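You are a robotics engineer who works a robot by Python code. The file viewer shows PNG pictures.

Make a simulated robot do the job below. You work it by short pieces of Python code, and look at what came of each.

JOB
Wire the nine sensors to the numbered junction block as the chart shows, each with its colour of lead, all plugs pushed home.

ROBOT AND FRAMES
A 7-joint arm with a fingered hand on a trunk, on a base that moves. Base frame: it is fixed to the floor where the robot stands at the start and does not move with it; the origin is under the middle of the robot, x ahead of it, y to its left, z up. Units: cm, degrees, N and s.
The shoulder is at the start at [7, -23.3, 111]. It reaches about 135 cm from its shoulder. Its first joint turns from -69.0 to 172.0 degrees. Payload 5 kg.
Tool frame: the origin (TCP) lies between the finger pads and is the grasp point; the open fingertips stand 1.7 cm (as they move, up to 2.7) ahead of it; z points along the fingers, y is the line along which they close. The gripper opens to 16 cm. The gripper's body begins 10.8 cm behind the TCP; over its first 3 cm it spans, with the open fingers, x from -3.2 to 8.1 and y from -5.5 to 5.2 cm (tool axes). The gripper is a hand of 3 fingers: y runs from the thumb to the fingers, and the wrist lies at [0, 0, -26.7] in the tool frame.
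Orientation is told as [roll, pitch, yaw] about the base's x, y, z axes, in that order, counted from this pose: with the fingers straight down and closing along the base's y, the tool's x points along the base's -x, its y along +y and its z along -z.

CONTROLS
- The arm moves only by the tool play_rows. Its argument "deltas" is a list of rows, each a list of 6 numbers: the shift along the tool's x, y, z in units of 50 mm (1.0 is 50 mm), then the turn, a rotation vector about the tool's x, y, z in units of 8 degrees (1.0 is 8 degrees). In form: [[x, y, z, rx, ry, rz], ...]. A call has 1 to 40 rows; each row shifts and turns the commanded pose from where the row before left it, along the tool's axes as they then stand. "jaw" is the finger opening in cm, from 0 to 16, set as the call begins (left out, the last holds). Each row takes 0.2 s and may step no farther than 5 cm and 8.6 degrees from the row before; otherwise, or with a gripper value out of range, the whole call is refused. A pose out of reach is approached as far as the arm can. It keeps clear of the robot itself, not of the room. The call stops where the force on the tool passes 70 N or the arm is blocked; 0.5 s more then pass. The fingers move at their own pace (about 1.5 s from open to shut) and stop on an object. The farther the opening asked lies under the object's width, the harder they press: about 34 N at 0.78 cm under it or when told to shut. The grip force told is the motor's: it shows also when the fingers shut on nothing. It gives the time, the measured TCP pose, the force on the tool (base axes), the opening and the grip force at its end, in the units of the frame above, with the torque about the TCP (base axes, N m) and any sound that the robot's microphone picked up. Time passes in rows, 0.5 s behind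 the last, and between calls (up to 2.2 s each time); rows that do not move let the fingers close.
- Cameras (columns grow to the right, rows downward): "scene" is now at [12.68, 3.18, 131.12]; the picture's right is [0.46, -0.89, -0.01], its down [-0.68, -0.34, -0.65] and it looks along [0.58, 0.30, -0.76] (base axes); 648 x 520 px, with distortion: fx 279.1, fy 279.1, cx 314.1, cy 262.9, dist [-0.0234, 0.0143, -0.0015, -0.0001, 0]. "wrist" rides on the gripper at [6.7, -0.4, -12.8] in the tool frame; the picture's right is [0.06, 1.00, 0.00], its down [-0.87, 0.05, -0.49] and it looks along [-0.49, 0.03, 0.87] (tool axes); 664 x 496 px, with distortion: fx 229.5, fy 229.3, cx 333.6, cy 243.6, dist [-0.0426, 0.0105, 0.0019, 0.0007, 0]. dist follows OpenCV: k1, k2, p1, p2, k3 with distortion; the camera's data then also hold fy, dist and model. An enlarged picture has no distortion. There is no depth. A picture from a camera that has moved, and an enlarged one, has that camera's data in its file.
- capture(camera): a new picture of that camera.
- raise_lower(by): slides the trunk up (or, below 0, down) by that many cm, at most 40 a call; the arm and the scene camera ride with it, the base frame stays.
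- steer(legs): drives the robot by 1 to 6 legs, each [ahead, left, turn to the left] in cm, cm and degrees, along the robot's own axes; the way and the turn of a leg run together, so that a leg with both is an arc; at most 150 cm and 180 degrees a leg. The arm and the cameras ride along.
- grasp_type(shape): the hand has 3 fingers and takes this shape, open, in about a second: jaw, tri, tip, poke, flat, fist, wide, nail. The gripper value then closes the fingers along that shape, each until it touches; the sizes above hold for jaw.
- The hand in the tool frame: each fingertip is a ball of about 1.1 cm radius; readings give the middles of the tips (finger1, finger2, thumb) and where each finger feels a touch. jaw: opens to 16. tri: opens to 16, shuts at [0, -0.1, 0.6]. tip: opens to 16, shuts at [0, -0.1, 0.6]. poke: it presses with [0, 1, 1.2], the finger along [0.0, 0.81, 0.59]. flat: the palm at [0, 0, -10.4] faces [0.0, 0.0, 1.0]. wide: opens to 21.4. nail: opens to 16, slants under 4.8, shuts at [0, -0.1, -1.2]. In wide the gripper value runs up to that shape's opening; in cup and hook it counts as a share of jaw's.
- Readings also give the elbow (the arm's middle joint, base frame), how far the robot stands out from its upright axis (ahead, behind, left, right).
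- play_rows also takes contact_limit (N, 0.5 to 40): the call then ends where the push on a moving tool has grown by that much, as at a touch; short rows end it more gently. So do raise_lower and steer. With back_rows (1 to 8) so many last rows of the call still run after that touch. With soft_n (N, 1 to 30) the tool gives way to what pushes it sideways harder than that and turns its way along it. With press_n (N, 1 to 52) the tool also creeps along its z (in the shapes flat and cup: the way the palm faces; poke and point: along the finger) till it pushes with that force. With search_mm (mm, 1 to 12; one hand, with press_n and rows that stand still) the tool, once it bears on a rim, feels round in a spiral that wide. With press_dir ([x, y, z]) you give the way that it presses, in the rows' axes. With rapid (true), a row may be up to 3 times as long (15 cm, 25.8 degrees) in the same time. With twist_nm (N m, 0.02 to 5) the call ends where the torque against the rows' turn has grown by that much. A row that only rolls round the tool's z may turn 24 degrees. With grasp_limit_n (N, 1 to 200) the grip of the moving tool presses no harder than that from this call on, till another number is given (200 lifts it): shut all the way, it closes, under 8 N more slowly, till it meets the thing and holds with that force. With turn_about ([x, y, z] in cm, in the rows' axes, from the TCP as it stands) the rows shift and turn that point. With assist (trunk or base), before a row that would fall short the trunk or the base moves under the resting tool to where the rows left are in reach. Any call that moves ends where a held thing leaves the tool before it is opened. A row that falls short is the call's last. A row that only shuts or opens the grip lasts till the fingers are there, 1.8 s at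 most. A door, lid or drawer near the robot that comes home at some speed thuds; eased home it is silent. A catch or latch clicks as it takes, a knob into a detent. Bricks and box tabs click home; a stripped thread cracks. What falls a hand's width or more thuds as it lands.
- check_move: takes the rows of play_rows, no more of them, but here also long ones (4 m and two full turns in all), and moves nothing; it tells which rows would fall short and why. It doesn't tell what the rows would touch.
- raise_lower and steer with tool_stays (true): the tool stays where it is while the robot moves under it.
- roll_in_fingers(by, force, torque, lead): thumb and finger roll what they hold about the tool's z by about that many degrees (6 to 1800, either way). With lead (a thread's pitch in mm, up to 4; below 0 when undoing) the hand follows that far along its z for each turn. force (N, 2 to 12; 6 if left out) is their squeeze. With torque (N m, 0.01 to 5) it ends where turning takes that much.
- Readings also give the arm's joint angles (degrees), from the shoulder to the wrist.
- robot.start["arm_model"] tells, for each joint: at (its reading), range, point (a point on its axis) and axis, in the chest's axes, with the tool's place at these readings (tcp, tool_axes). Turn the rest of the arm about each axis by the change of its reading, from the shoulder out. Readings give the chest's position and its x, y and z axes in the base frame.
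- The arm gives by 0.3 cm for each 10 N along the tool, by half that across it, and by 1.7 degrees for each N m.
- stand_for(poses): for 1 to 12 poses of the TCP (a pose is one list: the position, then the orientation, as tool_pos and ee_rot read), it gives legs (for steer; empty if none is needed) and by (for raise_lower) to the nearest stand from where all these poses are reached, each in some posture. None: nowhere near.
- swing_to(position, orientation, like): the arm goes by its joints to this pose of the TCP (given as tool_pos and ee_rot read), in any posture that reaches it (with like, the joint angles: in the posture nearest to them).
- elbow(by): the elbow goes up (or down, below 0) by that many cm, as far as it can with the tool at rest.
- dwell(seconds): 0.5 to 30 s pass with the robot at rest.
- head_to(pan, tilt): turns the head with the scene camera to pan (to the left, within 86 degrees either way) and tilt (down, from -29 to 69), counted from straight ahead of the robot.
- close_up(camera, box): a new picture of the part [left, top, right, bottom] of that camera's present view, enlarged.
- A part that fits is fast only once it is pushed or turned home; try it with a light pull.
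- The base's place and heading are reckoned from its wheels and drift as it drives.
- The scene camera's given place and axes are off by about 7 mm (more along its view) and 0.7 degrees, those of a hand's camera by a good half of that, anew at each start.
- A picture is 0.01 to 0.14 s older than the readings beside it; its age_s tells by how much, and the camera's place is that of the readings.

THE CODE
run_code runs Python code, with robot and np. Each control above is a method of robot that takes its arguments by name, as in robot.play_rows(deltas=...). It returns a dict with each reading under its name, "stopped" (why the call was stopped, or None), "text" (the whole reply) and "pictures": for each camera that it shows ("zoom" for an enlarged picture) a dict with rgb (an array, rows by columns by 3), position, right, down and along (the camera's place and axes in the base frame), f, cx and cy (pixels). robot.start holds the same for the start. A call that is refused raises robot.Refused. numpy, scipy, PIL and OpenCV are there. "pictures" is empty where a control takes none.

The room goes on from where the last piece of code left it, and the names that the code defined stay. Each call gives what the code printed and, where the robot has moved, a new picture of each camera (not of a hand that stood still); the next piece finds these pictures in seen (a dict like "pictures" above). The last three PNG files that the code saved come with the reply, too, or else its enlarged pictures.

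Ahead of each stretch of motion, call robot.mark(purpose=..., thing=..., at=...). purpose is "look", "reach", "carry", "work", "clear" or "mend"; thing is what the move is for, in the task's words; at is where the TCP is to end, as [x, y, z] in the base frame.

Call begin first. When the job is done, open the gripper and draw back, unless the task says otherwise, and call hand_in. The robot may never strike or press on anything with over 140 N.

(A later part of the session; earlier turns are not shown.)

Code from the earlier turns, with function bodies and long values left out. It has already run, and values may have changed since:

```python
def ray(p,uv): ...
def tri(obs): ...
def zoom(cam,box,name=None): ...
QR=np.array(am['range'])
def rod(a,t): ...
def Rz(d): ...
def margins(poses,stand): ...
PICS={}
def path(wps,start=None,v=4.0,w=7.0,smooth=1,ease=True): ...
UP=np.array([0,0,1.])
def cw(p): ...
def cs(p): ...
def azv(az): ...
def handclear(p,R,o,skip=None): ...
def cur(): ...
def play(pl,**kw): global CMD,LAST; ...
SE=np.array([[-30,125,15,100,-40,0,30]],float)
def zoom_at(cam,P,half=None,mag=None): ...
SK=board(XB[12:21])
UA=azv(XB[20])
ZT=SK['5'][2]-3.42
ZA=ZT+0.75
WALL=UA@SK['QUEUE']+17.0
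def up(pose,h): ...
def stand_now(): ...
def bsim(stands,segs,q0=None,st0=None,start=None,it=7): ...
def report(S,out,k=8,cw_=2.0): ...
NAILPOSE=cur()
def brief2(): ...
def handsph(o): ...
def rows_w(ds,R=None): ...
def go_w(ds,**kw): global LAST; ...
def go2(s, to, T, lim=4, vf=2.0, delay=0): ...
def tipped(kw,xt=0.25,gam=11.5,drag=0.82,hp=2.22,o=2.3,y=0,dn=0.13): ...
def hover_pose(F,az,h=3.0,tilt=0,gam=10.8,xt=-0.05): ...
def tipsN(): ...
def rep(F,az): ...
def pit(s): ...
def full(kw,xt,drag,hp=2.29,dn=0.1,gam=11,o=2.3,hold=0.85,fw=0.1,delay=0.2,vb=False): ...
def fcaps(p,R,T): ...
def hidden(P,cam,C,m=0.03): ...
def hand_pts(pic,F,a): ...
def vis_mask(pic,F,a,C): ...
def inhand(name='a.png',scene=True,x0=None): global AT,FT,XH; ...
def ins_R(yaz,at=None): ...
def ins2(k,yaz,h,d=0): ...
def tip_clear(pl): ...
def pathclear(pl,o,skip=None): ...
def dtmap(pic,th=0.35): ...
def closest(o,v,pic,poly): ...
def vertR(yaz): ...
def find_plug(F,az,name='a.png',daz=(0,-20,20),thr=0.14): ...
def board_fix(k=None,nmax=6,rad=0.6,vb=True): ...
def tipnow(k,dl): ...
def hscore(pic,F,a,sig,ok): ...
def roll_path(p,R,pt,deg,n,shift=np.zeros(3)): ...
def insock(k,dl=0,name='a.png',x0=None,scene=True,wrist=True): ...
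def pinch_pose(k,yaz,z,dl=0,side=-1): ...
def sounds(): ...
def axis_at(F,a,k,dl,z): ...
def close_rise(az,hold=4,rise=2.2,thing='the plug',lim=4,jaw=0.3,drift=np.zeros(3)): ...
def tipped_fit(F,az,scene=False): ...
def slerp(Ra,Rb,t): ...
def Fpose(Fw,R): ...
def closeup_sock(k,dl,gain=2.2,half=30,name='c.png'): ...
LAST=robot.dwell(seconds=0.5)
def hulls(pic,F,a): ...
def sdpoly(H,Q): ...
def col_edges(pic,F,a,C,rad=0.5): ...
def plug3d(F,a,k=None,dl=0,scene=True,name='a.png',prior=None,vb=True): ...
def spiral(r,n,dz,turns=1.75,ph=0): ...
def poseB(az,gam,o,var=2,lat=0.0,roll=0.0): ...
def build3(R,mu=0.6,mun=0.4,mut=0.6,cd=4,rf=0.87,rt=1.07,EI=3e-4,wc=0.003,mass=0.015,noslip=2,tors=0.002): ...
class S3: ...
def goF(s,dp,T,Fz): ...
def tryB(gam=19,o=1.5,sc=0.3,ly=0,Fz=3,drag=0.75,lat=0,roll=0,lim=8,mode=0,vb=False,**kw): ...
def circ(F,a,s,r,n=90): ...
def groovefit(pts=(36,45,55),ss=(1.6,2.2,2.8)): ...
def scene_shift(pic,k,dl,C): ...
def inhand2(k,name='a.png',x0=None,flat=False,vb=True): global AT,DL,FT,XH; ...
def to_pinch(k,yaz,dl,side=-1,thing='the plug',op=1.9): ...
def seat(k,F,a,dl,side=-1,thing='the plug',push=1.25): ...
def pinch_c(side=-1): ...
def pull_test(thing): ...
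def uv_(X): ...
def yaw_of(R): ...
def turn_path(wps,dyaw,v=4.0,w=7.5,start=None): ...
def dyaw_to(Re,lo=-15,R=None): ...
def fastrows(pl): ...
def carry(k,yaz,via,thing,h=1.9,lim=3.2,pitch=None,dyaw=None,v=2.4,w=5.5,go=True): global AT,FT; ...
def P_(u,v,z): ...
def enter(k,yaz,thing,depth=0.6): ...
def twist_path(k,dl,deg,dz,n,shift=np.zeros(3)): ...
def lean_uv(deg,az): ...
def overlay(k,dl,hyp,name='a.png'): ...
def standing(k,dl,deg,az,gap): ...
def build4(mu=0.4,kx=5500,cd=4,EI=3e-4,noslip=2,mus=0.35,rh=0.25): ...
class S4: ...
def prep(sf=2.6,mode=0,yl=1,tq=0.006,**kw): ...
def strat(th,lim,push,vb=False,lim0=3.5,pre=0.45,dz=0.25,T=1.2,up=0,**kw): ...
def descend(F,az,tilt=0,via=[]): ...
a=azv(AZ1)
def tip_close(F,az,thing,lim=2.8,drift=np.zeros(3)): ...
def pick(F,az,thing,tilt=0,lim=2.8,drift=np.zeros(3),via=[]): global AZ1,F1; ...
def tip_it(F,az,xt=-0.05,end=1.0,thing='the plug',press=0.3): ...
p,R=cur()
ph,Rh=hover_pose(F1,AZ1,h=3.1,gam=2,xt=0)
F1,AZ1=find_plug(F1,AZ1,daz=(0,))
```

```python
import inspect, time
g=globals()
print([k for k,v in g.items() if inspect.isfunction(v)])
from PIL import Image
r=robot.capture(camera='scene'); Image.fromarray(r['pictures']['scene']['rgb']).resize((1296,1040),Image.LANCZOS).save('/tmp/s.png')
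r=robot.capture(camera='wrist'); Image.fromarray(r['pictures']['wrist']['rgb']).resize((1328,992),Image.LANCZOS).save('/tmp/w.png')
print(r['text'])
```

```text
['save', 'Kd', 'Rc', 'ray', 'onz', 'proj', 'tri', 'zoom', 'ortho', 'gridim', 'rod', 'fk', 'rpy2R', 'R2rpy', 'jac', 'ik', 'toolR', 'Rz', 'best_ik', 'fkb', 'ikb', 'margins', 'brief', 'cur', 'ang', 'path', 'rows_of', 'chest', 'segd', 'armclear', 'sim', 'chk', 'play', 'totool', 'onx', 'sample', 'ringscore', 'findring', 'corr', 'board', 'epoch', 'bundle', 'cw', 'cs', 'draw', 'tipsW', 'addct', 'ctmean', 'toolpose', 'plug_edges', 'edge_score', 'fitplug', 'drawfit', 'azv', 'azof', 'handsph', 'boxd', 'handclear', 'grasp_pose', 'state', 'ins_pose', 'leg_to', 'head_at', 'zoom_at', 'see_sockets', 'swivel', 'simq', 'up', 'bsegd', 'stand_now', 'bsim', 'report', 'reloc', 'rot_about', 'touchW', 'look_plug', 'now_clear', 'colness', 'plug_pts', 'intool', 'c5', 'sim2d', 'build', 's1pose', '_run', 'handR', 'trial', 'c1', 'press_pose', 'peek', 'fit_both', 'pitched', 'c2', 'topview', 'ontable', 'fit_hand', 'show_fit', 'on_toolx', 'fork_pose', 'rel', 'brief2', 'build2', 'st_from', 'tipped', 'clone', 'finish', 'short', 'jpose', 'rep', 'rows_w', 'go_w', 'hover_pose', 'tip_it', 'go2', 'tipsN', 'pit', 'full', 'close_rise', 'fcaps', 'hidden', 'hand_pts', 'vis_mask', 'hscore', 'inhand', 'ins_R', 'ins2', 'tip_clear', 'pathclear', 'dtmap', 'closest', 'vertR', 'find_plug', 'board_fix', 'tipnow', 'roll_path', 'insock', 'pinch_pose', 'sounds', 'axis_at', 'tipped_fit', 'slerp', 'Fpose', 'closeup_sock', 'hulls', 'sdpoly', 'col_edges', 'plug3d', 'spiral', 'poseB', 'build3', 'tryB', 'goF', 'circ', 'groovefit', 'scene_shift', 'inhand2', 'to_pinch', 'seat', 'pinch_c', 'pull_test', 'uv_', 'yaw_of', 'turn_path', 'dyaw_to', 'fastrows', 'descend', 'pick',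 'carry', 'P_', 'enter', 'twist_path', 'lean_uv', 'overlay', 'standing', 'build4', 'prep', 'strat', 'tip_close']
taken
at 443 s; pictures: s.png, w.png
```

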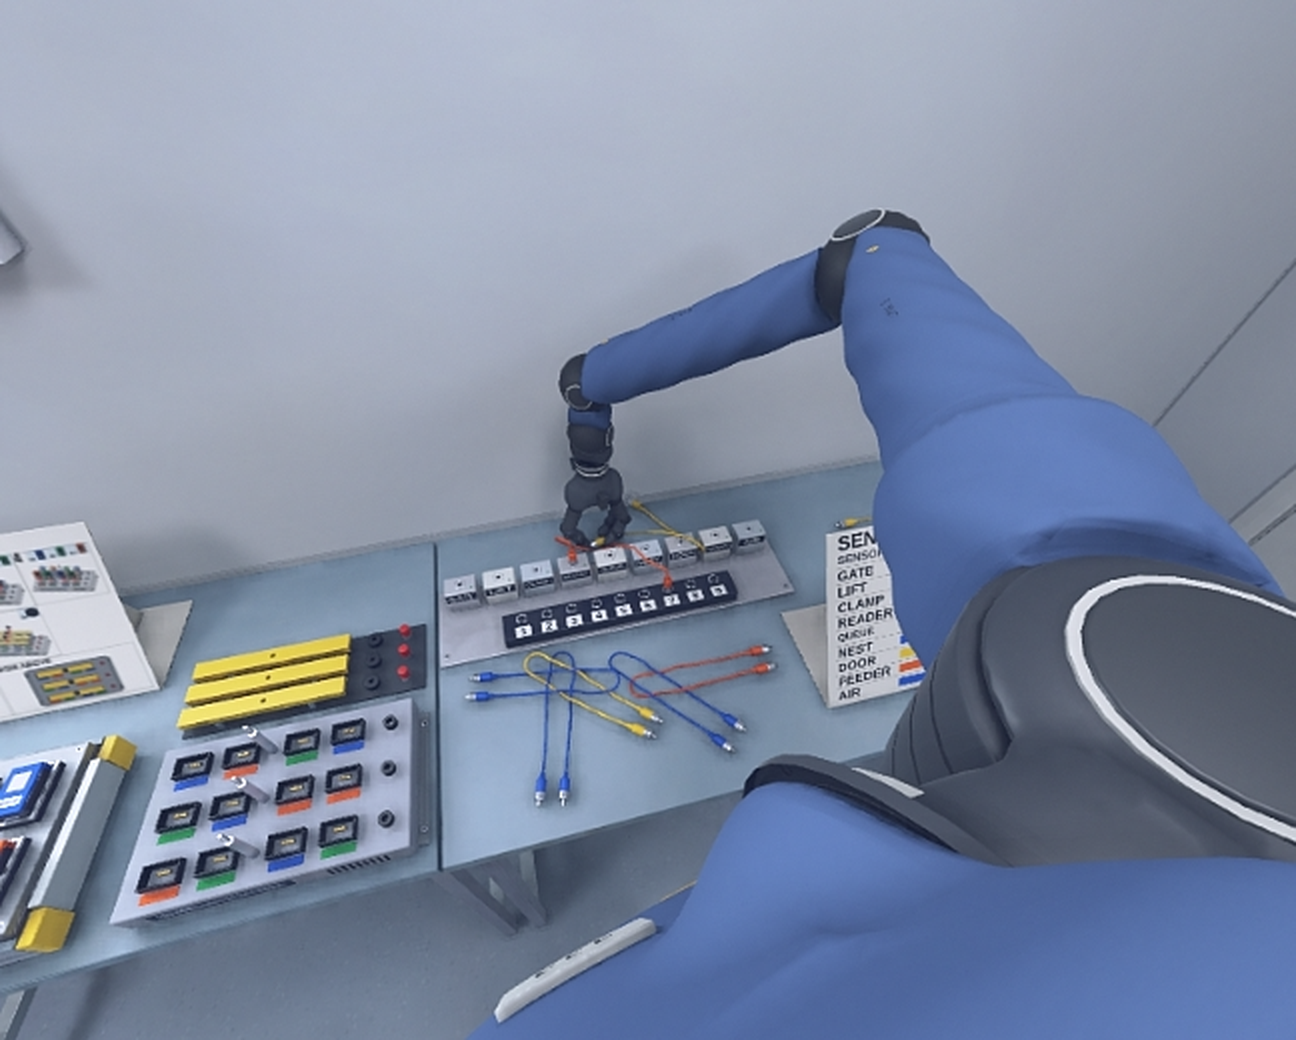

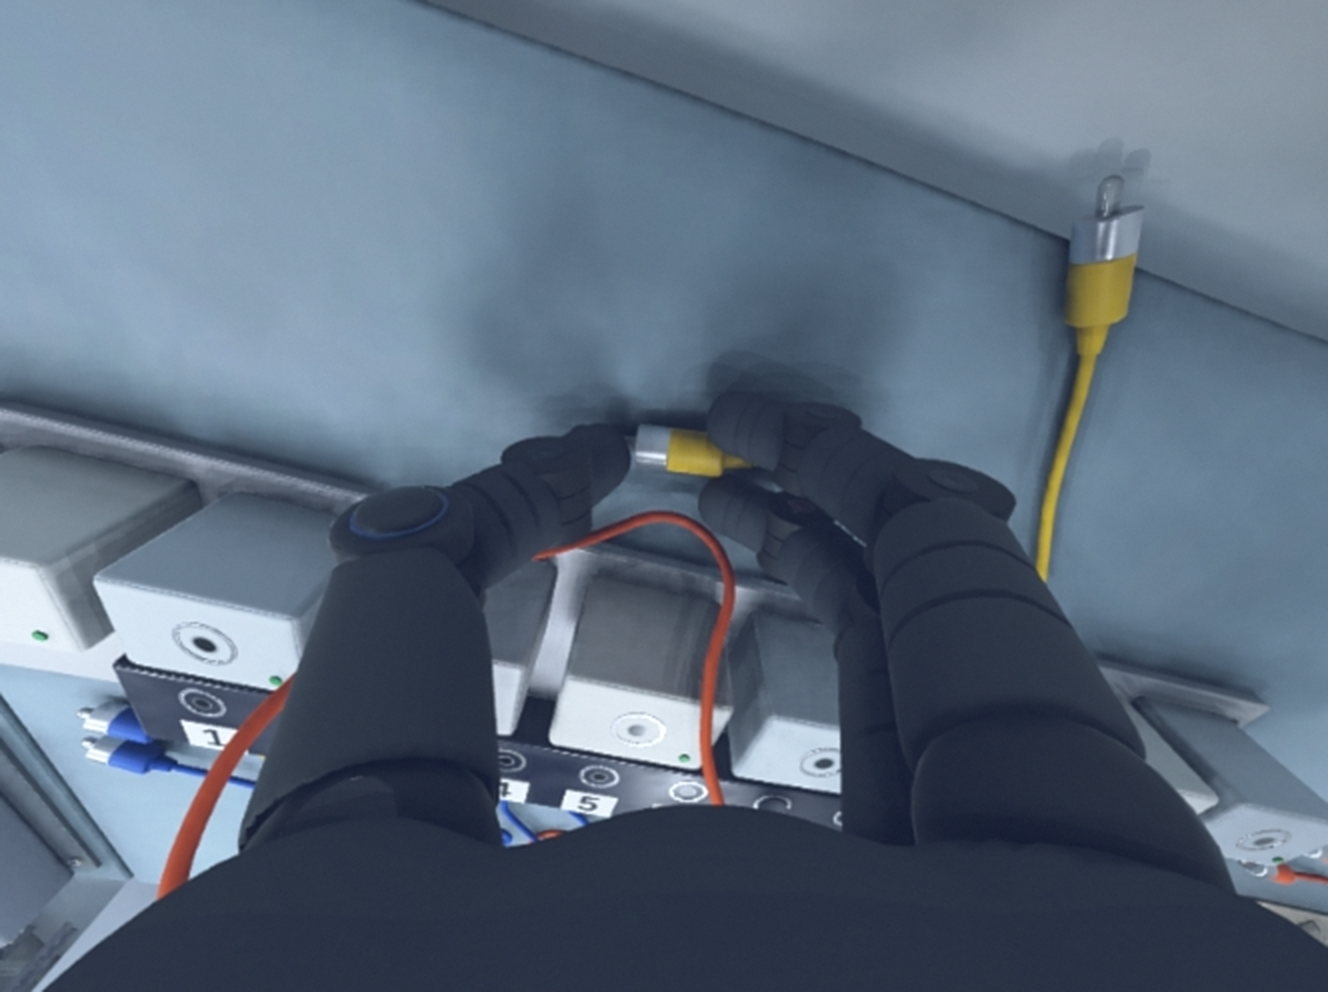

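```python
import os,glob
for k,v in list(g.items()):
    if k.startswith('_') or inspect.isfunction(v) or inspect.ismodule(v): continue
    if isinstance(v,dict) and 'text' in v:
        print(k, repr(v['text'][:90]))
print(robot.start.keys())
print(robot.start.get('text'))
fs=sorted(glob.glob('/tmp/*.png')+glob.glob('*.png'),key=os.path.getmtime)
print(len(fs),[ (os.path.basename(f),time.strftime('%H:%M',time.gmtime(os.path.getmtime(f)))) for f in fs])
```

```text
r 'taken'
LAST 'time: 443.2\ntool_pos: [65.76, 49.16, 86.64]\nee_rot: [-1.1, -0.1, -160.1]\nft_force: [-0.1, '
R3 'time: 16.6\ntool_pos: [66.71, 26.08, 102.26]\nee_rot: [-0.4, 44.8, -84.2]\nft_force: [-1.1, 0'
r2 'time: 144.5\ntool_pos: [68.21, 42.08, 87.28]\nee_rot: [-9.7, -0.1, -29.3]\nft_force: [0.4, -0'
r1 'time: 143.4\ntool_pos: [68.22, 42.07, 87.48]\nee_rot: [-9.7, -0.1, -29.3]\nft_force: [0.8, -0'
dict_keys(['stopped', 'text', 'time', 'tool_pos', 'ee_rot', 'ft_force', 'torque', 'opening', 'grip_force', 'shape', 'fingertips', 'joint angles', 'elbow', 'trunk travel left (down, up)', 'robot x, y, heading', 'stands out', 'chest position', 'chest axes', 'head pan, tilt', 'pictures', 'arm_model'])
time: 0.0
tool_pos: [57.14, -48.56, 117.49]
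ee_rot: [0.1, 0.2, 0.0]
ft_force: [0.5, -0.3, -0.6]
torque: [-0.01, -0.03, -0.01]
opening: 16.0
grip_force: 0.0
shape: jaw
fingertips: [[1.57, 9.0, 0.7], [-1.53, 8.97, 0.7], [-0.05, -9.17, 0.52]]
joint angles: [-2.9, 142.1, 14.0, 111.0, -72.7, 50.3, 37.5]
elbow: [12.88, -57.12, 155.81]
trunk travel left (down, up): [-50.0, 44.0]
robot x, y, heading: [0.12, 0.05, 0.1]
stands out: [63.4, 28.0, 28.0, 67.6]
chest position: [0.2, -0.55, 110.93]
chest axes: [[1.0, 0.0, -0.0024], [0.0, 1.0, 0.0047], [0.0024, -0.0047, 1.0]]
head pan, tilt: [27.2, 49.3]
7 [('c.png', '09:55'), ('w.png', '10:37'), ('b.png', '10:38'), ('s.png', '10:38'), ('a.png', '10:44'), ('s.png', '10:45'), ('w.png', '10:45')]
at 443 s; pictures: none, as the robot has not moved
```

```python
print(list(PICS.keys()))
def bright(p,name,gain=2.2,scale=2):
    im=np.asarray(p['rgb']).astype(float);im=255*(im/255)**(1/gain)
    I=Image.fromarray(im.astype(np.uint8));I=I.resize((int(I.width*scale),int(I.height*scale)),Image.BICUBIC);I.save(name)
bright(PICS['nail_w'],'a.png',1.8,1.6);bright(PICS['nail_s'],'b.png',1.8,1.6)
z=robot.close_up(camera='wrist',box=[215,160,465,330])['pictures']['zoom'];bright(z,'c.png',1.8,1.8)
print(LAST['text'])
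```

```text
['s1', 's1z', 's2', 'w2', 's2z', 'w2z', 'w2b', 'w2c', 's3', 'w3', 's3h', 'w3p', 'w3s', 'nail_w', 'nail_s']
time: 443.2
tool_pos: [65.76, 49.16, 86.64]
ee_rot: [-1.1, -0.1, -160.1]
ft_force: [-0.1, 0.9, 2.2]
torque: [0.04, 0.04, -0.01]
opening: 2.01
grip_force: 0.0
shape: jaw
fingertips: [[1.49, 2.01, 0.57], [-1.42, 1.94, 0.57], [0.0, -2.43, 0.54]]
touch: [-, -, [-0.03, -1.71, 1.32]]
joint angles: [85.8, 49.2, -118.6, 85.3, -57.3, 0.2, -133.4]
elbow: [47.43, 17.25, 145.74]
joints allow a turn about the tool's z of: [320.0, -50.0]
trunk travel left (down, up): [-89.4, 4.6]
robot x, y, heading: [-24.15, 49.52, 29.6]
stands out: [86.7, 28.0, 28.0, 74.1]
chest position: [-23.03, 49.26, 150.28]
chest axes: [[0.8682, 0.4962, -0.0042], [-0.4962, 0.8682, 0.0047], [0.006, -0.002, 1.0]]
head pan, tilt: [-36.9, 46.8]
at 443 s; pictures: a.png, b.png, c.png
```

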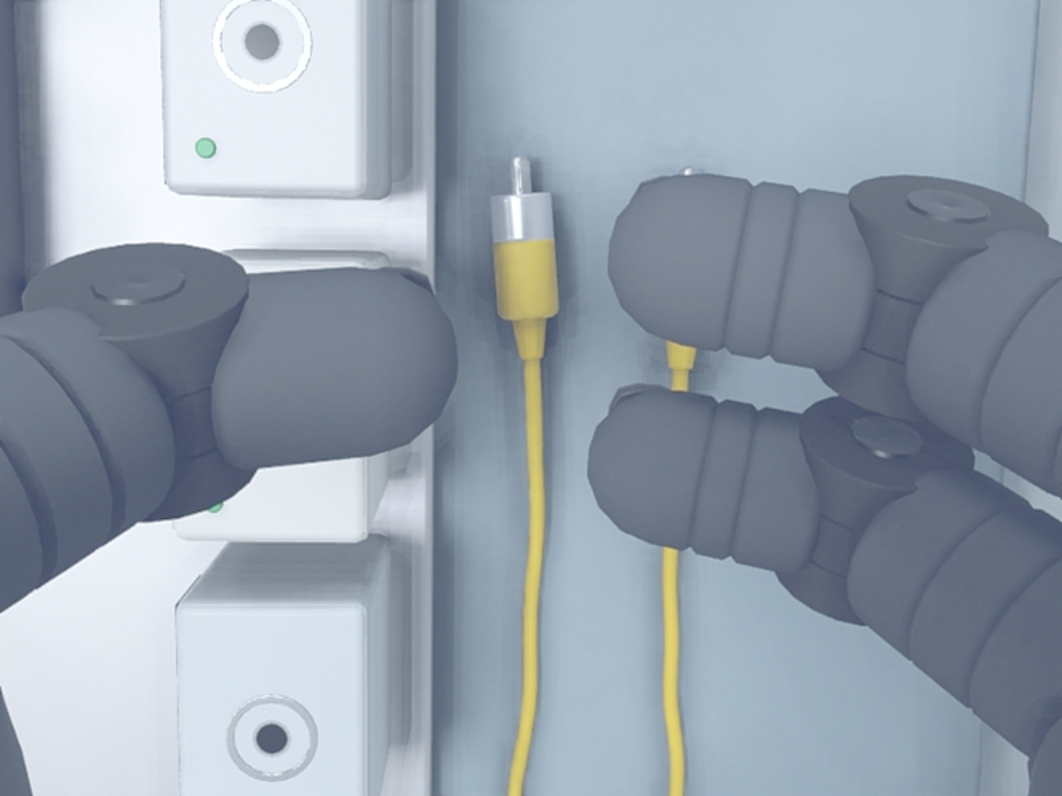

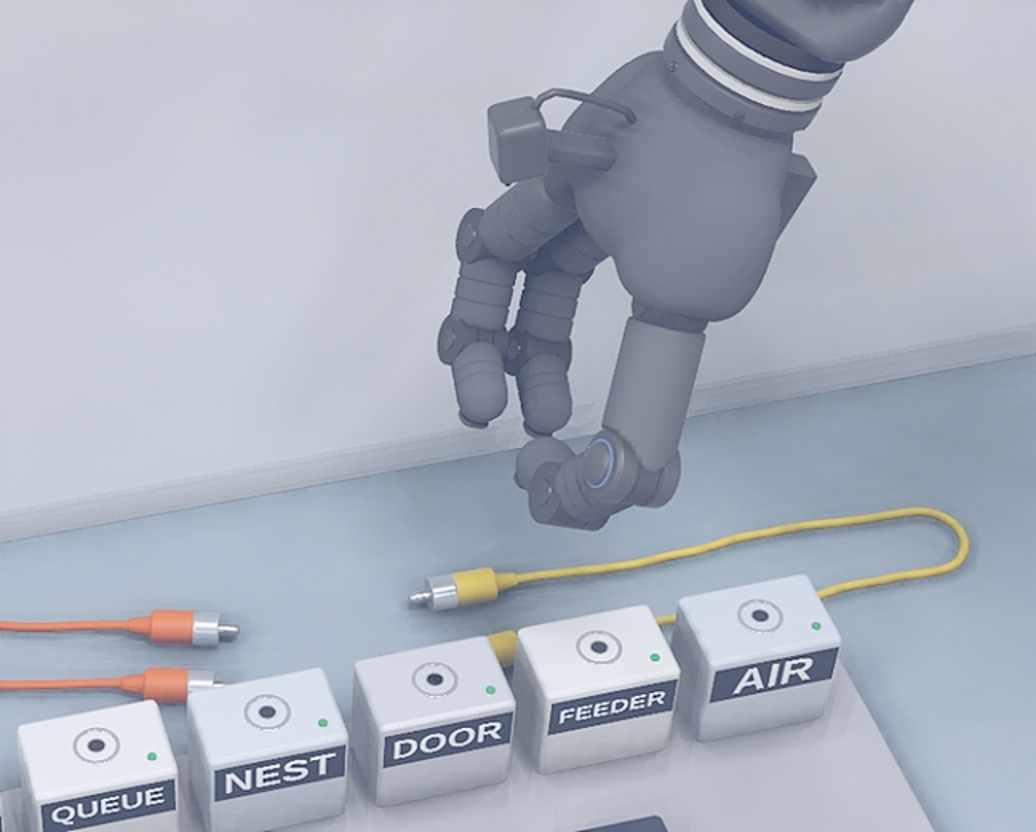

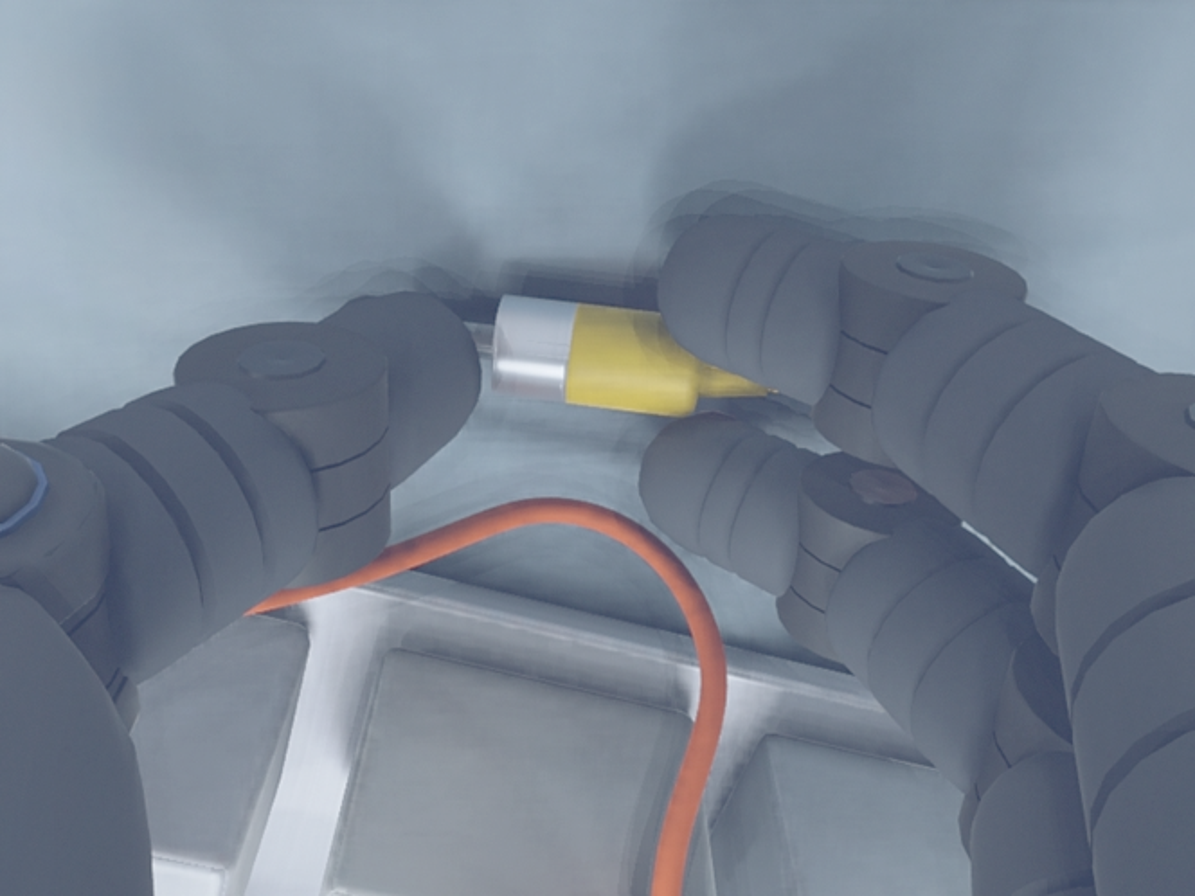

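```python
p0,R0=NAILPOSE;W=cw(PICS['nail_w']);Sx=cs(PICS['nail_s'])
def tl(X): return R0.T@(np.array(X)-p0)
k=1.6
for n,a,b in (('f1 dist',(948,205),(447,340)),('th dist',(138,283),(541,492)),('f2 dist',(886,436),(514,353))):
    t=tri([(W,np.array(a)/k),(Sx,np.array(b)/k)]);print(n,tl(t[0]),t[1:])
def onx_t(P,px,x):
    o,v=ray(P,px);d=R0.T@v;o=tl(o);return o+d*(x-o[0])/d[0]
print('f1 dist',onx_t(W,np.array((948,205))/k,2.6),'th dist',onx_t(W,np.array((138,283))/k,1.25))
print('scene f1 dist',onx_t(Sx,np.array((447,340))/k,2.6),'f1 knuckle',onx_t(Sx,np.array((470,235))/k,2.85),'th dist',onx_t(Sx,np.array((541,492))/k,1.25),'th kn',onx_t(Sx,np.array((600,462))/k,1.5))
print('nails',onx_t(Sx,np.array((472,427))/k,1.5),onx_t(Sx,np.array((540,436))/k,-1.5))
print(R0.T@(np.array(Sx['position'])-p0))
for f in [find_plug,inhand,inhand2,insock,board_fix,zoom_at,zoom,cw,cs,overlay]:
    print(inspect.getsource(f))
```

```text
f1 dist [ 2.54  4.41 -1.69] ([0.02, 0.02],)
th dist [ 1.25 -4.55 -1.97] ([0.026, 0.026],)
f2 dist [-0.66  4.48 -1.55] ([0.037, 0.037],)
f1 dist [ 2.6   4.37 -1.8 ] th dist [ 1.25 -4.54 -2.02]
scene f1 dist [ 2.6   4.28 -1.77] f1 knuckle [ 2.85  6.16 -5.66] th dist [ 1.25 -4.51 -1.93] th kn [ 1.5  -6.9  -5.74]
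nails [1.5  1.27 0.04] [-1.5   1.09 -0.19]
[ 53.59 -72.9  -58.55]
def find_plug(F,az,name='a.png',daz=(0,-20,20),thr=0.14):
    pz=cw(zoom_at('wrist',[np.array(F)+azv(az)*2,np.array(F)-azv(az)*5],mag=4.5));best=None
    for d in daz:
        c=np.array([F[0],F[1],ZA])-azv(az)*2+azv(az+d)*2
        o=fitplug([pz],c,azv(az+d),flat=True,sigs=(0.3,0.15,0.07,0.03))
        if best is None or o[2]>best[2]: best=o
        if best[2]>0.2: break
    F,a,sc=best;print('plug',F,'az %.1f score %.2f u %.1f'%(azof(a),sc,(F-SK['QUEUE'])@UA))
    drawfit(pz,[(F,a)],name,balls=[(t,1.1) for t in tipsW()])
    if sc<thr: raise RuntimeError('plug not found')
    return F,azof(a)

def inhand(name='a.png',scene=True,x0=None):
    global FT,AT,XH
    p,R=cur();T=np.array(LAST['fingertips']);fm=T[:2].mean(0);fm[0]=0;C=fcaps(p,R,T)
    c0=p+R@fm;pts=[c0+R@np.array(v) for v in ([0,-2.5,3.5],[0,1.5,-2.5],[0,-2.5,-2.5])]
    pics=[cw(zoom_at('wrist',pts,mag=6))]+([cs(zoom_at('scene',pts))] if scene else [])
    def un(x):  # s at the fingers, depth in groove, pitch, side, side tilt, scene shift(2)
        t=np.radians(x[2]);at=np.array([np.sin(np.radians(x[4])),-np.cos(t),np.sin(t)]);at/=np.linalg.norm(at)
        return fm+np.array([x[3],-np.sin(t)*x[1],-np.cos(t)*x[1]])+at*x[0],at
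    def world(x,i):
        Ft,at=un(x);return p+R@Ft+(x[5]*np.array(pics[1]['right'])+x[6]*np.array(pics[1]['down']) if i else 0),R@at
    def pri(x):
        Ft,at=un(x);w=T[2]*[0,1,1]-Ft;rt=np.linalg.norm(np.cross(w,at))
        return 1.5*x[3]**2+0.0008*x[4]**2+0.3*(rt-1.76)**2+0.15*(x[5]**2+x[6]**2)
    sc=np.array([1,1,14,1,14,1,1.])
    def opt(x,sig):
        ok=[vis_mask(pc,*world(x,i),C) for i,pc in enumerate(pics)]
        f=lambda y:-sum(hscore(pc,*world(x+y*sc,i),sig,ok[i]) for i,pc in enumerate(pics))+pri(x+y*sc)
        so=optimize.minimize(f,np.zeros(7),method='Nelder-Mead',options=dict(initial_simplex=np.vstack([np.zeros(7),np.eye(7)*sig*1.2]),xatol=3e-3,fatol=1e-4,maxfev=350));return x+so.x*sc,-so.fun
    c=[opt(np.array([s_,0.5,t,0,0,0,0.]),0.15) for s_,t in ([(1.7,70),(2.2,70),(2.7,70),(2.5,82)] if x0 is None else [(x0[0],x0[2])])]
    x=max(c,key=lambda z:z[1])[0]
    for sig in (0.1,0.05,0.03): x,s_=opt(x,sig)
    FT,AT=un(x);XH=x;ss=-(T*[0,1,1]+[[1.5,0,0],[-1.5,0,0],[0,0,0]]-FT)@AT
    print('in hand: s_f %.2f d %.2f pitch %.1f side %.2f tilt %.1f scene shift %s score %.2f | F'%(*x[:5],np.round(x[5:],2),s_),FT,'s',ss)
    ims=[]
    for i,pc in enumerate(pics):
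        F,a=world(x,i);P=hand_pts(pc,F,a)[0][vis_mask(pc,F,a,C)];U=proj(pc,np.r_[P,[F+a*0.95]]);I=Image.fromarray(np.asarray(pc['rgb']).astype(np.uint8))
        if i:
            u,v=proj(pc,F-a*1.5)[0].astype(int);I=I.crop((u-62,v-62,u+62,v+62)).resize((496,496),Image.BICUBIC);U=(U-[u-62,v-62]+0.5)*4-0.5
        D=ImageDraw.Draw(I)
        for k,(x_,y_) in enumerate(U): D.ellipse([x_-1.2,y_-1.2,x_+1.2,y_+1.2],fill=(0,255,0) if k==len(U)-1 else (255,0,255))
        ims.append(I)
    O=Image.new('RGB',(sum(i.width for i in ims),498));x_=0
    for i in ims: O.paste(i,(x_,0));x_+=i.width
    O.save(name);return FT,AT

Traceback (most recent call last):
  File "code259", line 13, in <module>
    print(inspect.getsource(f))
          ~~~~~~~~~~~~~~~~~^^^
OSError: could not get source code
at 443 s; pictures: none, as the robot has not moved
```

```python
handsph_jaw=handsph
def jointsN(o):
    d=o-1.6;J=[]
    for x in (1.5,-1.5): J.append(np.array([[x,1.05+o/2,-1.2+0.05*d],[x,4.4+0.42*d,-1.7-0.12*d],[x,6.16+0.3*d,-5.66],[x,3.4,-11.5]]))
    J.append(np.array([[0,-1.33-o/2,-1.36+0.07*d],[0,-4.55-0.42*d,-1.97-0.12*d],[0,-6.9-0.3*d,-5.74],[0,-3.4,-11.5]]));return J
def handsph(o):
    S=[]
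    for k,J in enumerate(jointsN(o)):
        rr=[0.9,1.15,1.4,1.4] if k<2 else [1.12,1.3,1.55,1.5]
        for i in range(3):
            for t in np.linspace(0,1,5)[:-1]: S.append(np.r_[J[i]+(J[i+1]-J[i])*t,rr[i] if t==0 else min(rr[i],rr[i+1])])
    for x in (-1.1,1.1):
        for y_ in (-3.2,0,3.2):
            for z in (-12.8,-15): S.append([x,y_,z,2.4])
    S+=[[6.7,-0.4,-13.2,2.0],[4.5,-0.4,-14,1.2],[0,0,-19,3.6],[0,0,-23,4.5],[0,0,-26.7,5]]
    return np.array(S,float)
KS=8.0
def nomgrip(k=KS,sl=1.0):
    e=np.array([np.cos(np.radians(k)),np.sin(np.radians(k)),0]);n=np.array([-e[1],e[0],0]);o=(3.445-1.5*e[1])/e[0]-2.38
    f2=np.array([-1.5,1.05+o/2,0]);Ft=f2-n*1.595-e*sl;Ft[2]=-0.92;return Ft,-e
def pickN(F,az,h=0,k=KS,sl=1.0):
    Ft,at=nomgrip(k,sl);R=vertR(az+90+k);return np.array([F[0],F[1],ZA+h])-R@Ft,R
def flatR(psi,at):
    z=azv(psi);R0=np.stack([UP,np.cross(z,UP),z],1);v=R0@at;ax=np.cross(v,-UP);n=np.linalg.norm(ax)
    return (rod(ax/n,np.arctan2(n,-v[2]))@R0) if n>1e-6 else R0
def insN(k,psi,h,Ft=None,at=None,d=0):
    if Ft is None: Ft,at=FT,AT
    R=flatR(7+psi,at);return SK[k]+d+UP*h-R@Ft,R
FT,AT=nomgrip();print(FT,AT,pickN([65,50],108)[1]@AT,azv(108),np.linalg.det(flatR(7,AT)))
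for k in ['QUEUE','NEST','DOOR','FEEDER','AIR','8','6']:
    for psi in (-40,-25,-10,0,10,25): print(k,psi,handclear(*insN(k,psi,0.08),0.9))
print(WALL-UA@SK['QUEUE'])
```

```text
[-2.27 -0.22 -0.92] [-0.99 -0.14 -0.  ] [-0.31  0.95  0.  ] [-0.31  0.95  0.  ] 1.0
QUEUE -40 {'table': 3.37, 'wall': 14.27, 'sens': -0.12, 'block': 1.04, 'chart': 31.79, 'plugs': -1.06}
QUEUE -25 {'table': 3.37, 'wall': 15.35, 'sens': -0.12, 'block': 1.04, 'chart': 30.59, 'plugs': -1.21}
QUEUE -10 {'table': 3.37, 'wall': 16.5, 'sens': 0.18, 'block': 1.04, 'chart': 28.29, 'plugs': 0.06}
QUEUE 0 {'table': 3.37, 'wall': 16.97, 'sens': 0.18, 'block': 1.04, 'chart': 23.81, 'plugs': 0.8}
QUEUE 10 {'table': 3.37, 'wall': 16.41, 'sens': 0.18, 'block': 1.04, 'chart': 19.45, 'plugs': 1.34}
QUEUE 25 {'table': 3.37, 'wall': 15.32, 'sens': 0.18, 'block': 1.04, 'chart': 13.69, 'plugs': -1.1}
NEST -40 {'table': 3.37, 'wall': 14.27, 'sens': -0.12, 'block': 1.04, 'chart': 26.31, 'plugs': -0.64}
NEST -25 {'table': 3.37, 'wall': 15.35, 'sens': -0.12, 'block': 1.04, 'chart': 25.33, 'plugs': -1.03}
NEST -10 {'table': 3.37, 'wall': 16.5, 'sens': 0.18, 'block': 1.04, 'chart': 21.38, 'plugs': -0.33}
NEST 0 {'table': 3.37, 'wall': 16.97, 'sens': 0.18, 'block': 1.04, 'chart': 16.91, 'plugs': 0.55}
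NEST 10 {'table': 3.37, 'wall': 16.41, 'sens': 0.18, 'block': 1.04, 'chart': 12.62, 'plugs': 0.5}
NEST 25 {'table': 3.37, 'wall': 15.32, 'sens': 0.18, 'block': 1.04, 'chart': 7.31, 'plugs': 0.72}
DOOR -40 {'table': 3.37, 'wall': 14.27, 'sens': -0.12, 'block': 1.04, 'chart': 21.65, 'plugs': -0.1}
DOOR -25 {'table': 3.37, 'wall': 15.35, 'sens': -0.12, 'block': 1.04, 'chart': 19.93, 'plugs': -0.3}
DOOR -10 {'table': 3.37, 'wall': 16.5, 'sens': 0.18, 'block': 1.04, 'chart': 14.52, 'plugs': -0.8}
DOOR 0 {'table': 3.37, 'wall': 16.97, 'sens': 0.18, 'block': 1.04, 'chart': 10.1, 'plugs': -1.01}
DOOR 10 {'table': 3.37, 'wall': 16.41, 'sens': 0.18, 'block': 1.04, 'chart': 6.01, 'plugs': -0.61}
DOOR 25 {'table': 3.37, 'wall': 15.32, 'sens': 0.18, 'block': 1.04, 'chart': 2.21, 'plugs': -0.41}
FEEDER -40 {'table': 3.37, 'wall': 14.27, 'sens': -0.12, 'block': 1.04, 'chart': 18.05, 'plugs': -1.96}
FEEDER -25 {'table': 3.37, 'wall': 15.35, 'sens': -0.12, 'block': 1.04, 'chart': 14.46, 'plugs': 1.24}
FEEDER -10 {'table': 3.37, 'wall': 16.5, 'sens': 0.18, 'block': 1.04, 'chart': 7.82, 'plugs': 3.87}
FEEDER 0 {'table': 3.37, 'wall': 16.97, 'sens': 0.18, 'block': 1.04, 'chart': 3.6, 'plugs': 4.19}
FEEDER 10 {'table': 3.37, 'wall': 16.41, 'sens': 0.18, 'block': 1.04, 'chart': 0.46, 'plugs': 4.52}
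FEEDER 25 {'table': 3.37, 'wall': 15.32, 'sens': 0.18, 'block': 1.53, 'chart': 1.25, 'plugs': 5.84}
AIR -40 {'table': 3.37, 'wall': 14.27, 'sens': -0.12, 'block': 1.04, 'chart': 13.91, 'plugs': 4.46}
AIR -25 {'table': 3.37, 'wall': 15.35, 'sens': -0.12, 'block': 1.04, 'chart': 8.04, 'plugs': 7.55}
AIR -10 {'table': 3.37, 'wall': 16.5, 'sens': 0.18, 'block': 1.24, 'chart': 1.76, 'plugs': 10.24}
AIR 0 {'table': 3.37, 'wall': 16.97, 'sens': 0.18, 'block': 2.57, 'chart': -0.77, 'plugs': 10.53}
AIR 10 {'table': 3.37, 'wall': 16.41, 'sens': 0.18, 'block': 2.65, 'chart': -0.44, 'plugs': 11.19}
AIR 25 {'table': 3.37, 'wall': 15.32, 'sens': 0.18, 'block': 3.28, 'chart': 1.29, 'plugs': 12.73}
8 -40 {'table': 0.76, 'wall': 22.57, 'sens': 2.82, 'block': -0.12, 'chart': 17.59, 'plugs': -0.29}
8 -25 {'table': 0.76, 'wall': 23.66, 'sens': 3.91, 'block': -0.12, 'chart': 16.68, 'plugs': -1.2}
8 -10 {'table': 0.76, 'wall': 24.8, 'sens': 5.05, 'block': -0.12, 'chart': 13.88, 'plugs': -1.71}
8 0 {'table': 0.76, 'wall': 25.27, 'sens': 5.52, 'block': -0.12, 'chart': 9.98, 'plugs': -1.03}
8 10 {'table': 0.76, 'wall': 24.71, 'sens': 4.98, 'block': 0.18, 'chart': 5.49, 'plugs': -0.28}
8 25 {'table': 0.76, 'wall': 23.62, 'sens': 3.91, 'block': 0.13, 'chart': -0.95, 'plugs': 0.84}
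6 -40 {'table': 0.76, 'wall': 22.57, 'sens': 2.82, 'block': -0.12, 'chart': 24.86, 'plugs': 1.77}
6 -25 {'table': 0.76, 'wall': 23.66, 'sens': 3.91, 'block': -0.12, 'chart': 23.55, 'plugs': 0.7}
6 -10 {'table': 0.76, 'wall': 24.8, 'sens': 5.05, 'block': -0.12, 'chart': 22.24, 'plugs': -0.4}
6 0 {'table': 0.76, 'wall': 25.27, 'sens': 5.52, 'block': -0.12, 'chart': 18.94, 'plugs': -1.13}
6 10 {'table': 0.76, 'wall': 24.71, 'sens': 4.96, 'block': 0.18, 'chart': 14.46, 'plugs': -1.63}
6 25 {'table': 0.76, 'wall': 23.62, 'sens': 3.87, 'block': 0.13, 'chart': 8.03, 'plugs': -1.31}
16.999999999999993
at 443 s; pictures: none, as the robot has not moved
```

```python
print(stand_now(),QR)
FA=P_(10.4,3.0,ZA);gA=pickN(FA,105)
print(handclear(*gA,2.2))
mid=(P_(2,2,100),slerp(gA[1],insN('QUEUE',3,2)[1],0.55))
segs=[[(cur()[0]+UP*8,cur()[1]),up(gA,6),gA],[up(gA,7),mid,insN('QUEUE',3,3),insN('QUEUE',3,0.08)]]
S=[(x,y,yaw,h) for x in (-24.15,-32,-40) for y in (42,49.5,58,68) for yaw in (0,15,29.5,45) for h in (0,10,20,30,39.4)]
out=bsim(S,segs);report(S,out,12)
i=S.index((-24.15,49.5,29.5,39.4));print([(o[0][i].round(0),o[3][i].round(0)) for o in out])
```

```text
[-24.15  49.52  29.6   39.38] [[ -66.  170.]
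 [ -23.  147.]
 [-147.  147.]
 [   2.  144.]
 [ -84.   84.]
 [-115.  115.]
 [-172.  172.]]
{'table': 0.03, 'wall': -1.56, 'sens': 0.75, 'block': 9.65, 'chart': 37.6, 'plugs': 5.78}
[-32  42   0   0] margin [8, 8, 4] chart [20.6, 21.9, 22.0] wall 6.2
[-32  42   0  10] margin [11, 9, 3] chart [22.8, 22.8, 22.9] wall 6.2
[-24.  58.   0.   0.] margin [9, 12, 1] chart [20.4, 21.6, 21.8] wall 6.2
[-32.  58.  30.  30.] margin [19, 13, 0] chart [28.6, 27.0, 22.3] wall 6.2
[-40  42  45  30] margin [19, 13, 0] chart [28.2, 26.4, 23.0] wall 6.2
[-32.  50.  15.   0.] margin [7, 9, -1] chart [19.0, 20.2, 18.8] wall 6.2
[-32  42   0  20] margin [14, 9, -1] chart [25.4, 24.8, 24.8] wall 6.2
[-24.  58.   0.  30.] margin [19, 14, -1] chart [28.3, 26.4, 22.5] wall 6.2
[-40.  42.  30.  20.] margin [13, 10, -1] chart [24.8, 23.9, 22.5] wall 6.2
[-32.  42.  15.  39.] margin [22, 14, -2] chart [30.1, 27.7, 24.9] wall 6.2
[-32.  50.  30.  39.] margin [24, 16, -2] chart [31.3, 28.5, 23.9] wall 6.2
[-40.  42.  45.  39.] margin [26, 17, -2] chart [31.7, 29.4, 26.8] wall 6.2
[(np.float64(25.0), array([  83.,   50., -114.,   84.,  -59.,   -1., -135.])), (np.float64(17.0), array([  77.,   48., -107.,   77.,  -62.,   -3.,  -54.])), (np.float64(-85.0), array([  86.,  -23., -147.,  124.,  -84.,  -36.,   38.]))]
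at 443 s; pictures: none, as the robot has not moved
```

```python
poses=[gA,insN('QUEUE',3,0.1),insN('GATE',0,0.1),insN('AIR',-20,0.1),insN('2',-20,0.1),insN('8',17,0.1),pickN([17,60],178),pickN([37,21],272),pickN([37,70],90)]
res=[]
for x in (-24.15,-35,-46,-57):
  for y in (49.5,62,75):
    for yaw in (-15,0,15,30):
      for h in (-10,5,20,35):
        m,q,pts=margins(poses,(x,y,yaw,h));res.append((m,(x,y,yaw,h),q,pts))
res.sort(key=lambda a:-a[0][:2].min())
for m,st,q,pts in res[:8]: print(st,m.round(0),q[0].round(0),q[1].round(0),(pts[1][3]@Rz(st[2]).T+[st[0],st[1],111+st[3]]).round(0))
print()
res.sort(key=lambda a:-a[0].min())
for m,st,q,pts in res[:8]: print(st,m.round(0),q[0].round(0),q[1].round(0),(pts[1][3]@Rz(st[2]).T+[st[0],st[1],111+st[3]]).round(0))
print()
for m,st,q,pts in res:
    if st[:3]==(-24.15,49.5,30): print(st,m.round(0),q[0].round(0),q[1].round(0))
```

```text
(-24.15, 62, 30, 5) [ 17.   5. -88.  14. -68. -26. -21.  11.  10.] [-45. 130.  20.  96. -55.  24. -46.] [ -53.  132.    3.  137.  -62. -110.  -68.] [ 42.  25. 136.]
(-35, 62, 30, 5) [ 11.   2. -93.  -2. -68. -15.  -1.  24.  10.] [-55. 136.  22.  78. -54.  33. -54.] [ -57.  145.   -1.  124.  -74. -101.  -41.] [ 33.  38. 138.]
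(-35, 75, 30, 5) [ 16.   1. -90. -14. -67. -10.  -7.  26.  19.] [-49. 131.  12.  77. -51.  34. -61.] [ -58.  146.  -18.  121.  -76. -109.  -24.] [ 34.  51. 137.]
(-24.15, 75, 15, 5) [   9.    0. -123.   -2.  -80.   21.  -18.   22.    8.] [-55. 138.  31.  88. -56.  27. -57.] [ -59.  147.    2.  130.  -78. -112.  -41.] [ 37.  36. 137.]
(-24.15, 75, 30, -10) [ 17.   0. -65.  -3. -68. -10. -25.  12.   6.] [-24. 130.   5.  94. -62.  34. -60.] [ -35.  147.  -27.  141.  -81. -111.  -26.] [ 34.  46. 137.]
(-24.15, 62, 30, -10) [ 13.  -1. -70.  -1. -64. -23. -18.  12.  11.] [-34. 134.  19.  95. -63.  33. -50.] [-32. 140.  -3. 144. -75. -96. -54.] [ 33.  27. 136.]
(-24.15, 75, 30, 5) [ 22.  -3. -85.  12. -69. -15. -29.  20.   6.] [-36. 125.   7.  96. -54.  24. -56.] [ -51.  136.  -18.  134.  -67. -115.  -44.] [ 42.  41. 139.]
(-24.15, 62, 15, -10) [   1.   -6. -103.  -24.  -71.    6.   -7.   15.   -2.] [-51. 146.  41.  85. -68.  34. -54.] [-46. 147.  19. 138. -84. -92. -45.] [ 31.  23. 132.]

(-57, 75, 30, -10) [-11.  18.  13.  22.  16.  23.  18.  21.  10.] [-66. 145. -11.  22.   8.  84. -22.] [ -31.  129.  -24.  100.   39.  -42. -154.] [  0.  30. 129.]
(-57, 62, 30, -10) [-19.  16.   8.  21. -11.  22.  14.  19.   4.] [-66. 147.  -8.  20.   5.  85. -17.] [ -37.  131.   -8.  103.   29.  -50. -153.] [  3.  21. 128.]
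(-57, 75, 30, 5) [-22.  13.   6.  18.   3.  21.  23.  28.  13.] [-66. 145.  -8.  29.   2.  72. -28.] [ -53.  128.  -17.   93.   54.  -49. -158.] [  8.  34. 134.]
(-57, 62, 30, 5) [-27.   9.  -2.  16. -26. -22.  15.  27.   5.] [-66. 147.  -5.  29.   1.  72. -21.] [ -57.  134.   -7.   97.   46.  -58. -156.] [ 10.  28. 135.]
(-57, 75, 15, 5) [-39.   2. -13.   2. -13. -16.  10.  16.  -3.] [-66. 147.  -5.  30.   8.  71. -21.] [ -64.  141.    3.   88.   44.  -47. -155.] [  4.  31. 132.]
(-57, 49.5, 30, -10) [-28.  13.  -1.  20. -32. -39.   6.  18.  -7.] [-66. 147.  -6.  22.   7.  83.  -9.] [ -45.  134.    8.  103.   15.  -57. -148.] [  6.  14. 127.]
(-57, 75, 15, -10) [-40.  12.   2.  17.   3.  -3.   9.  12.  -5.] [-66. 147.  -2.  14.  12.  87. -16.] [ -49.  135.    8.   94.   30.  -40. -155.] [ -3.  25. 125.]
(-57, 49.5, 30, 5) [-34.   5. -20.  12. -45. -28.   7.  24.  -5.] [-66. 147.  -3.  29.   1.  71. -15.] [ -61.  139.    5.   97.   32.  -64. -151.] [ 12.  21. 134.]

(-24.15, 49.5, 30, -10) [  8. -87. -81. -81. -64.  -9.  -4.   6.   1.] [-43. 139.  31.  92. -65.  33. -43.] [-57. 147.  42. 144. -84.   1.  24.]
(-24.15, 49.5, 30, 5) [ 10. -89. -96. -66. -71. -15.  -6.   5.   0.] [-54. 137.  31.  94. -56.  24. -39.] [-66. 147.  23. 132. -84. -21.  60.]
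(-24.15, 49.5, 30, 20) [   1. -104. -111.  -68.  -79.  -19.  -12.   11.   -8.] [-65. 140.  28.  91. -44.  19. -35.] [-66. 147.  10. 111. -84. -22.  88.]
(-24.15, 49.5, 30, 35) [ -19.  -57. -130.  -96.  -96.  -43.  -32.    8.  -28.] [-66. 147.  18.  86. -27.  17. -29.] [ -66.  147.  -14.  122.   49. -107.  172.]
at 443 s; pictures: none, as the robot has not moved
```

```python
print(SE.shape)
rng=np.random.default_rng(0);SE0=SE.copy()
SE=np.vstack([np.array(LAST['joint angles'])[None]]+[np.array([[a,b,c,90,d,0,e]]) for a,b,c in ((85,50,-115),(30,60,-70),(0,30,-20),(-30,120,10),(20,100,-60),(130,40,-140),(-20,40,20)) for d in (-40,40) for e in (-110,0,110)]).astype(float)
poses=[gA,insN('QUEUE',3,0.1),insN('GATE',0,0.1),insN('AIR',-20,0.1),insN('2',-20,0.1),insN('8',17,0.1),pickN([17,60],178),pickN([37,21],272),pickN([37,70],90)]
res=[];t0=time.time()
for x in (-24.15,-35,-46,-57):
  for y in (35,49.5,65,85):
    for yaw in (-20,5,30,55):
      for h in (-10,15,39):
        m,q,pts=margins(poses,(x,y,yaw,h));res.append((m,(x,y,yaw,h),q,pts))
print(time.time()-t0)
def elb(st,pts): return (pts[3]@Rz(st[2]).T+[st[0],st[1],111+st[3]]).round(0)
res.sort(key=lambda a:-a[0][:2].min())
for m,st,q,pts in res[:10]: print(st,m.round(0),q[0].round(0),q[1].round(0),elb(st,pts[1]))
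print()
res.sort(key=lambda a:-a[0][1:].min())
for m,st,q,pts in res[:10]: print(st,m.round(0),q[6].round(0),q[1].round(0),elb(st,pts[1]))
print()
for m,st,q,pts in res:
    if st[:3]==(-24.15,49.5,30): print(st,m.round(0),q[0].round(0),q[1].round(0),elb(st,pts[1]))
```

```text
(1, 7)
67.49149584770203
(-46, 85, 55, 15) [37. 42. 27. 50. 24. 33. 10. 27. 29.] [-29. 106. -27.  54. -47.  42. -77.] [-22.  19.  78. 101. -29.  -9. 117.] [-16.  49.  78.]
(-35, 65, 55, 39) [33. 34. 39. 35. 28. 29. 13. 39. 31.] [  65.   84. -106.   70.  -51.   11.  -68.] [-32.  11.  39. 101.  13.   2. 111.] [-16.  28. 102.]
(-35, 85, 55, 15) [37. 32. 16. 42. 14. 30. -3. 26. 15.] [ 12. 110. -60.  77. -47.  29. -72.] [-24.   9.  83. 112. -34.  -8. 118.] [-15.  52.  76.]
(-35, 85, 55, 39) [44. 32. 34. 39. 30. 33. 15. 47. 30.] [-22.  91. -32.  63. -40.  22. -75.] [-31.   9.  62.  91. -11.  14. 111.] [-18.  48. 102.]
(-24.15, 49.5, 55, 39) [31. 32. 29. 30. 18. 23. 10. 21. 25.] [  73.   81. -110.   88.  -53.   -1.  -50.] [-34.  12.  15. 111.  36.  -3. 103.] [ -7.  12. 103.]
(-46, 35, 55, 39) [31. 47. 35. 43. 24. 41. 25. 41. 24.] [ 46.  27.  31.  33.  53. -83. 119.] [ -9.  24.   8.  88.  36. -10. 106.] [-6. 11. 99.]
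(-35, 49.5, 55, 39) [31. 39. 34. 37. 23. 29. 17. 32. 26.] [  76.   74. -114.   70.  -53.    9.  -58.] [-27.  20.  17. 102.  34.  -6. 109.] [ -8.  13. 102.]
(-24.15, 85, 30, 39) [30. 36. 35. 41. 34. 37.  9. 44. 24.] [  80.   71. -117.   76.  -53.    5.  -76.] [-28.  13.  37. 101.  -9.   9. 107.] [-19.  45. 101.]
(-46, 65, 30, 39) [30. 58. 42. 57. 33. 50. 23. 31. 24.] [ 50.  20.  20.  32.  28. -84. 130.] [ -5.  35.  -6.  85.  25.  -3. 119.] [-13.  21. 104.]
(-46, 65, 55, 39) [29. 42. 44. 43. 33. 38. 22. 43. 30.] [  65.   71. -108.   41.  -55.   24.  -79.] [-24.  19.  40.  90.  10.   2. 112.] [-17.  30. 101.]

(-57, 85, 55, 39) [-12.  49.  49.  33.  44.  38.  36.  53.  40.] [  52.  103. -108.  108.  -35.   -7. -131.] [-17.  28.  61.  65. -15.  15. 107.] [-17.  51. 104.]
(-57, 65, 55, 39) [-5. 50. 49. 52. 37. 44. 34. 49. 29.] [   9.   89.  -51.  110.  -50.  -14. -116.] [-16.  27.  38.  76.   8.   5. 114.] [-18.  33. 102.]
(-57, 49.5, 55, 39) [-6. 55. 44. 53. 33. 45. 29. 50. 26.] [  75.   75. -112.  106.  -55.  -13. -103.] [-11.  33.  16.  78.  27.  -5. 119.] [-12.  19. 104.]
(-46, 85, 30, 39) [24. 54. 52. 58. 43. 52. 29. 36. 26.] [  60.   81. -100.  115.  -55.  -20. -128.] [-12.  34.  17.  79.   6.   9. 119.] [-18.  37. 105.]
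(-57, 85, 30, 39) [-13.  61.  53.  35.  46.  46.  28.  30.  26.] [  72.   76. -108.  103.  -56.  -11. -132.] [  2.  40.   5.  63.   9.  13. 125.] [-17.  39. 108.]
(-46, 49.5, 55, 39) [27. 46. 39. 44. 28. 37. 26. 44. 26.] [  64.   75. -104.  118.  -58.  -23.  -94.] [-20.  25.  19.  91.  29.  -6. 113.] [-10.  16. 102.]
(-46, 85, 55, 39) [28. 41. 41. 50. 37. 37. 25. 49. 42.] [  51.  105. -114.  119.  -29.  -16. -129.] [-25.  18.  62.  80. -12.  13. 110.] [-18.  49. 102.]
(-57, 35, 55, 39) [-8. 51. 38. 47. 28. 48. 26. 34. 25.] [  78.   61. -113.   98.  -58.  -10.  -96.] [  0.  28.  10.  75.  30.  -7. 110.] [-10.  15. 101.]
(-57, 65, 30, 39) [-9. 60. 44. 55. 36. 62. 24. 28. 24.] [  76.   58. -110.  102.  -60.  -13. -115.] [  9.  38. -15.  69.  24.  -0. 126.] [-13.  24. 107.]
(-46, 85, 5, 39) [-6. 62. 47. 49. 40. 57. 24. 24. 24.] [  78.   49. -113.  106.  -60.  -16. -127.] [ 22.  39. -41.  69.  22.   6. 133.] [-15.  31. 110.]

(-24.15, 49.5, 30, 39) [25. 39. 28. 41. 19. 35. 18. 25. 22.] [  80.   47. -113.   76.  -59.    0.  -52.] [-14.  27. -19. 105.  43.  -8. 101.] [ -2.   8. 100.]
(-24.15, 49.5, 30, 15) [15. 15. 25. 19. 17. 13. -0.  9. 19.] [ 105.   51. -123.   90.  -69.   10.  -46.] [ -5.  45. -29. 129.  60. -35.  93.] [12. -0. 85.]
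(-24.15, 49.5, 30, -10) [ 8.  1. 11.  5.  6. -6. -4.  6. 17.] [ 131.   46. -136.   90.  -76.   28.  -47.] [ 12.   2.  12. 143.  17. -65.  66.] [ 8. 38. 47.]
at 443 s; pictures: none, as the robot has not moved
```

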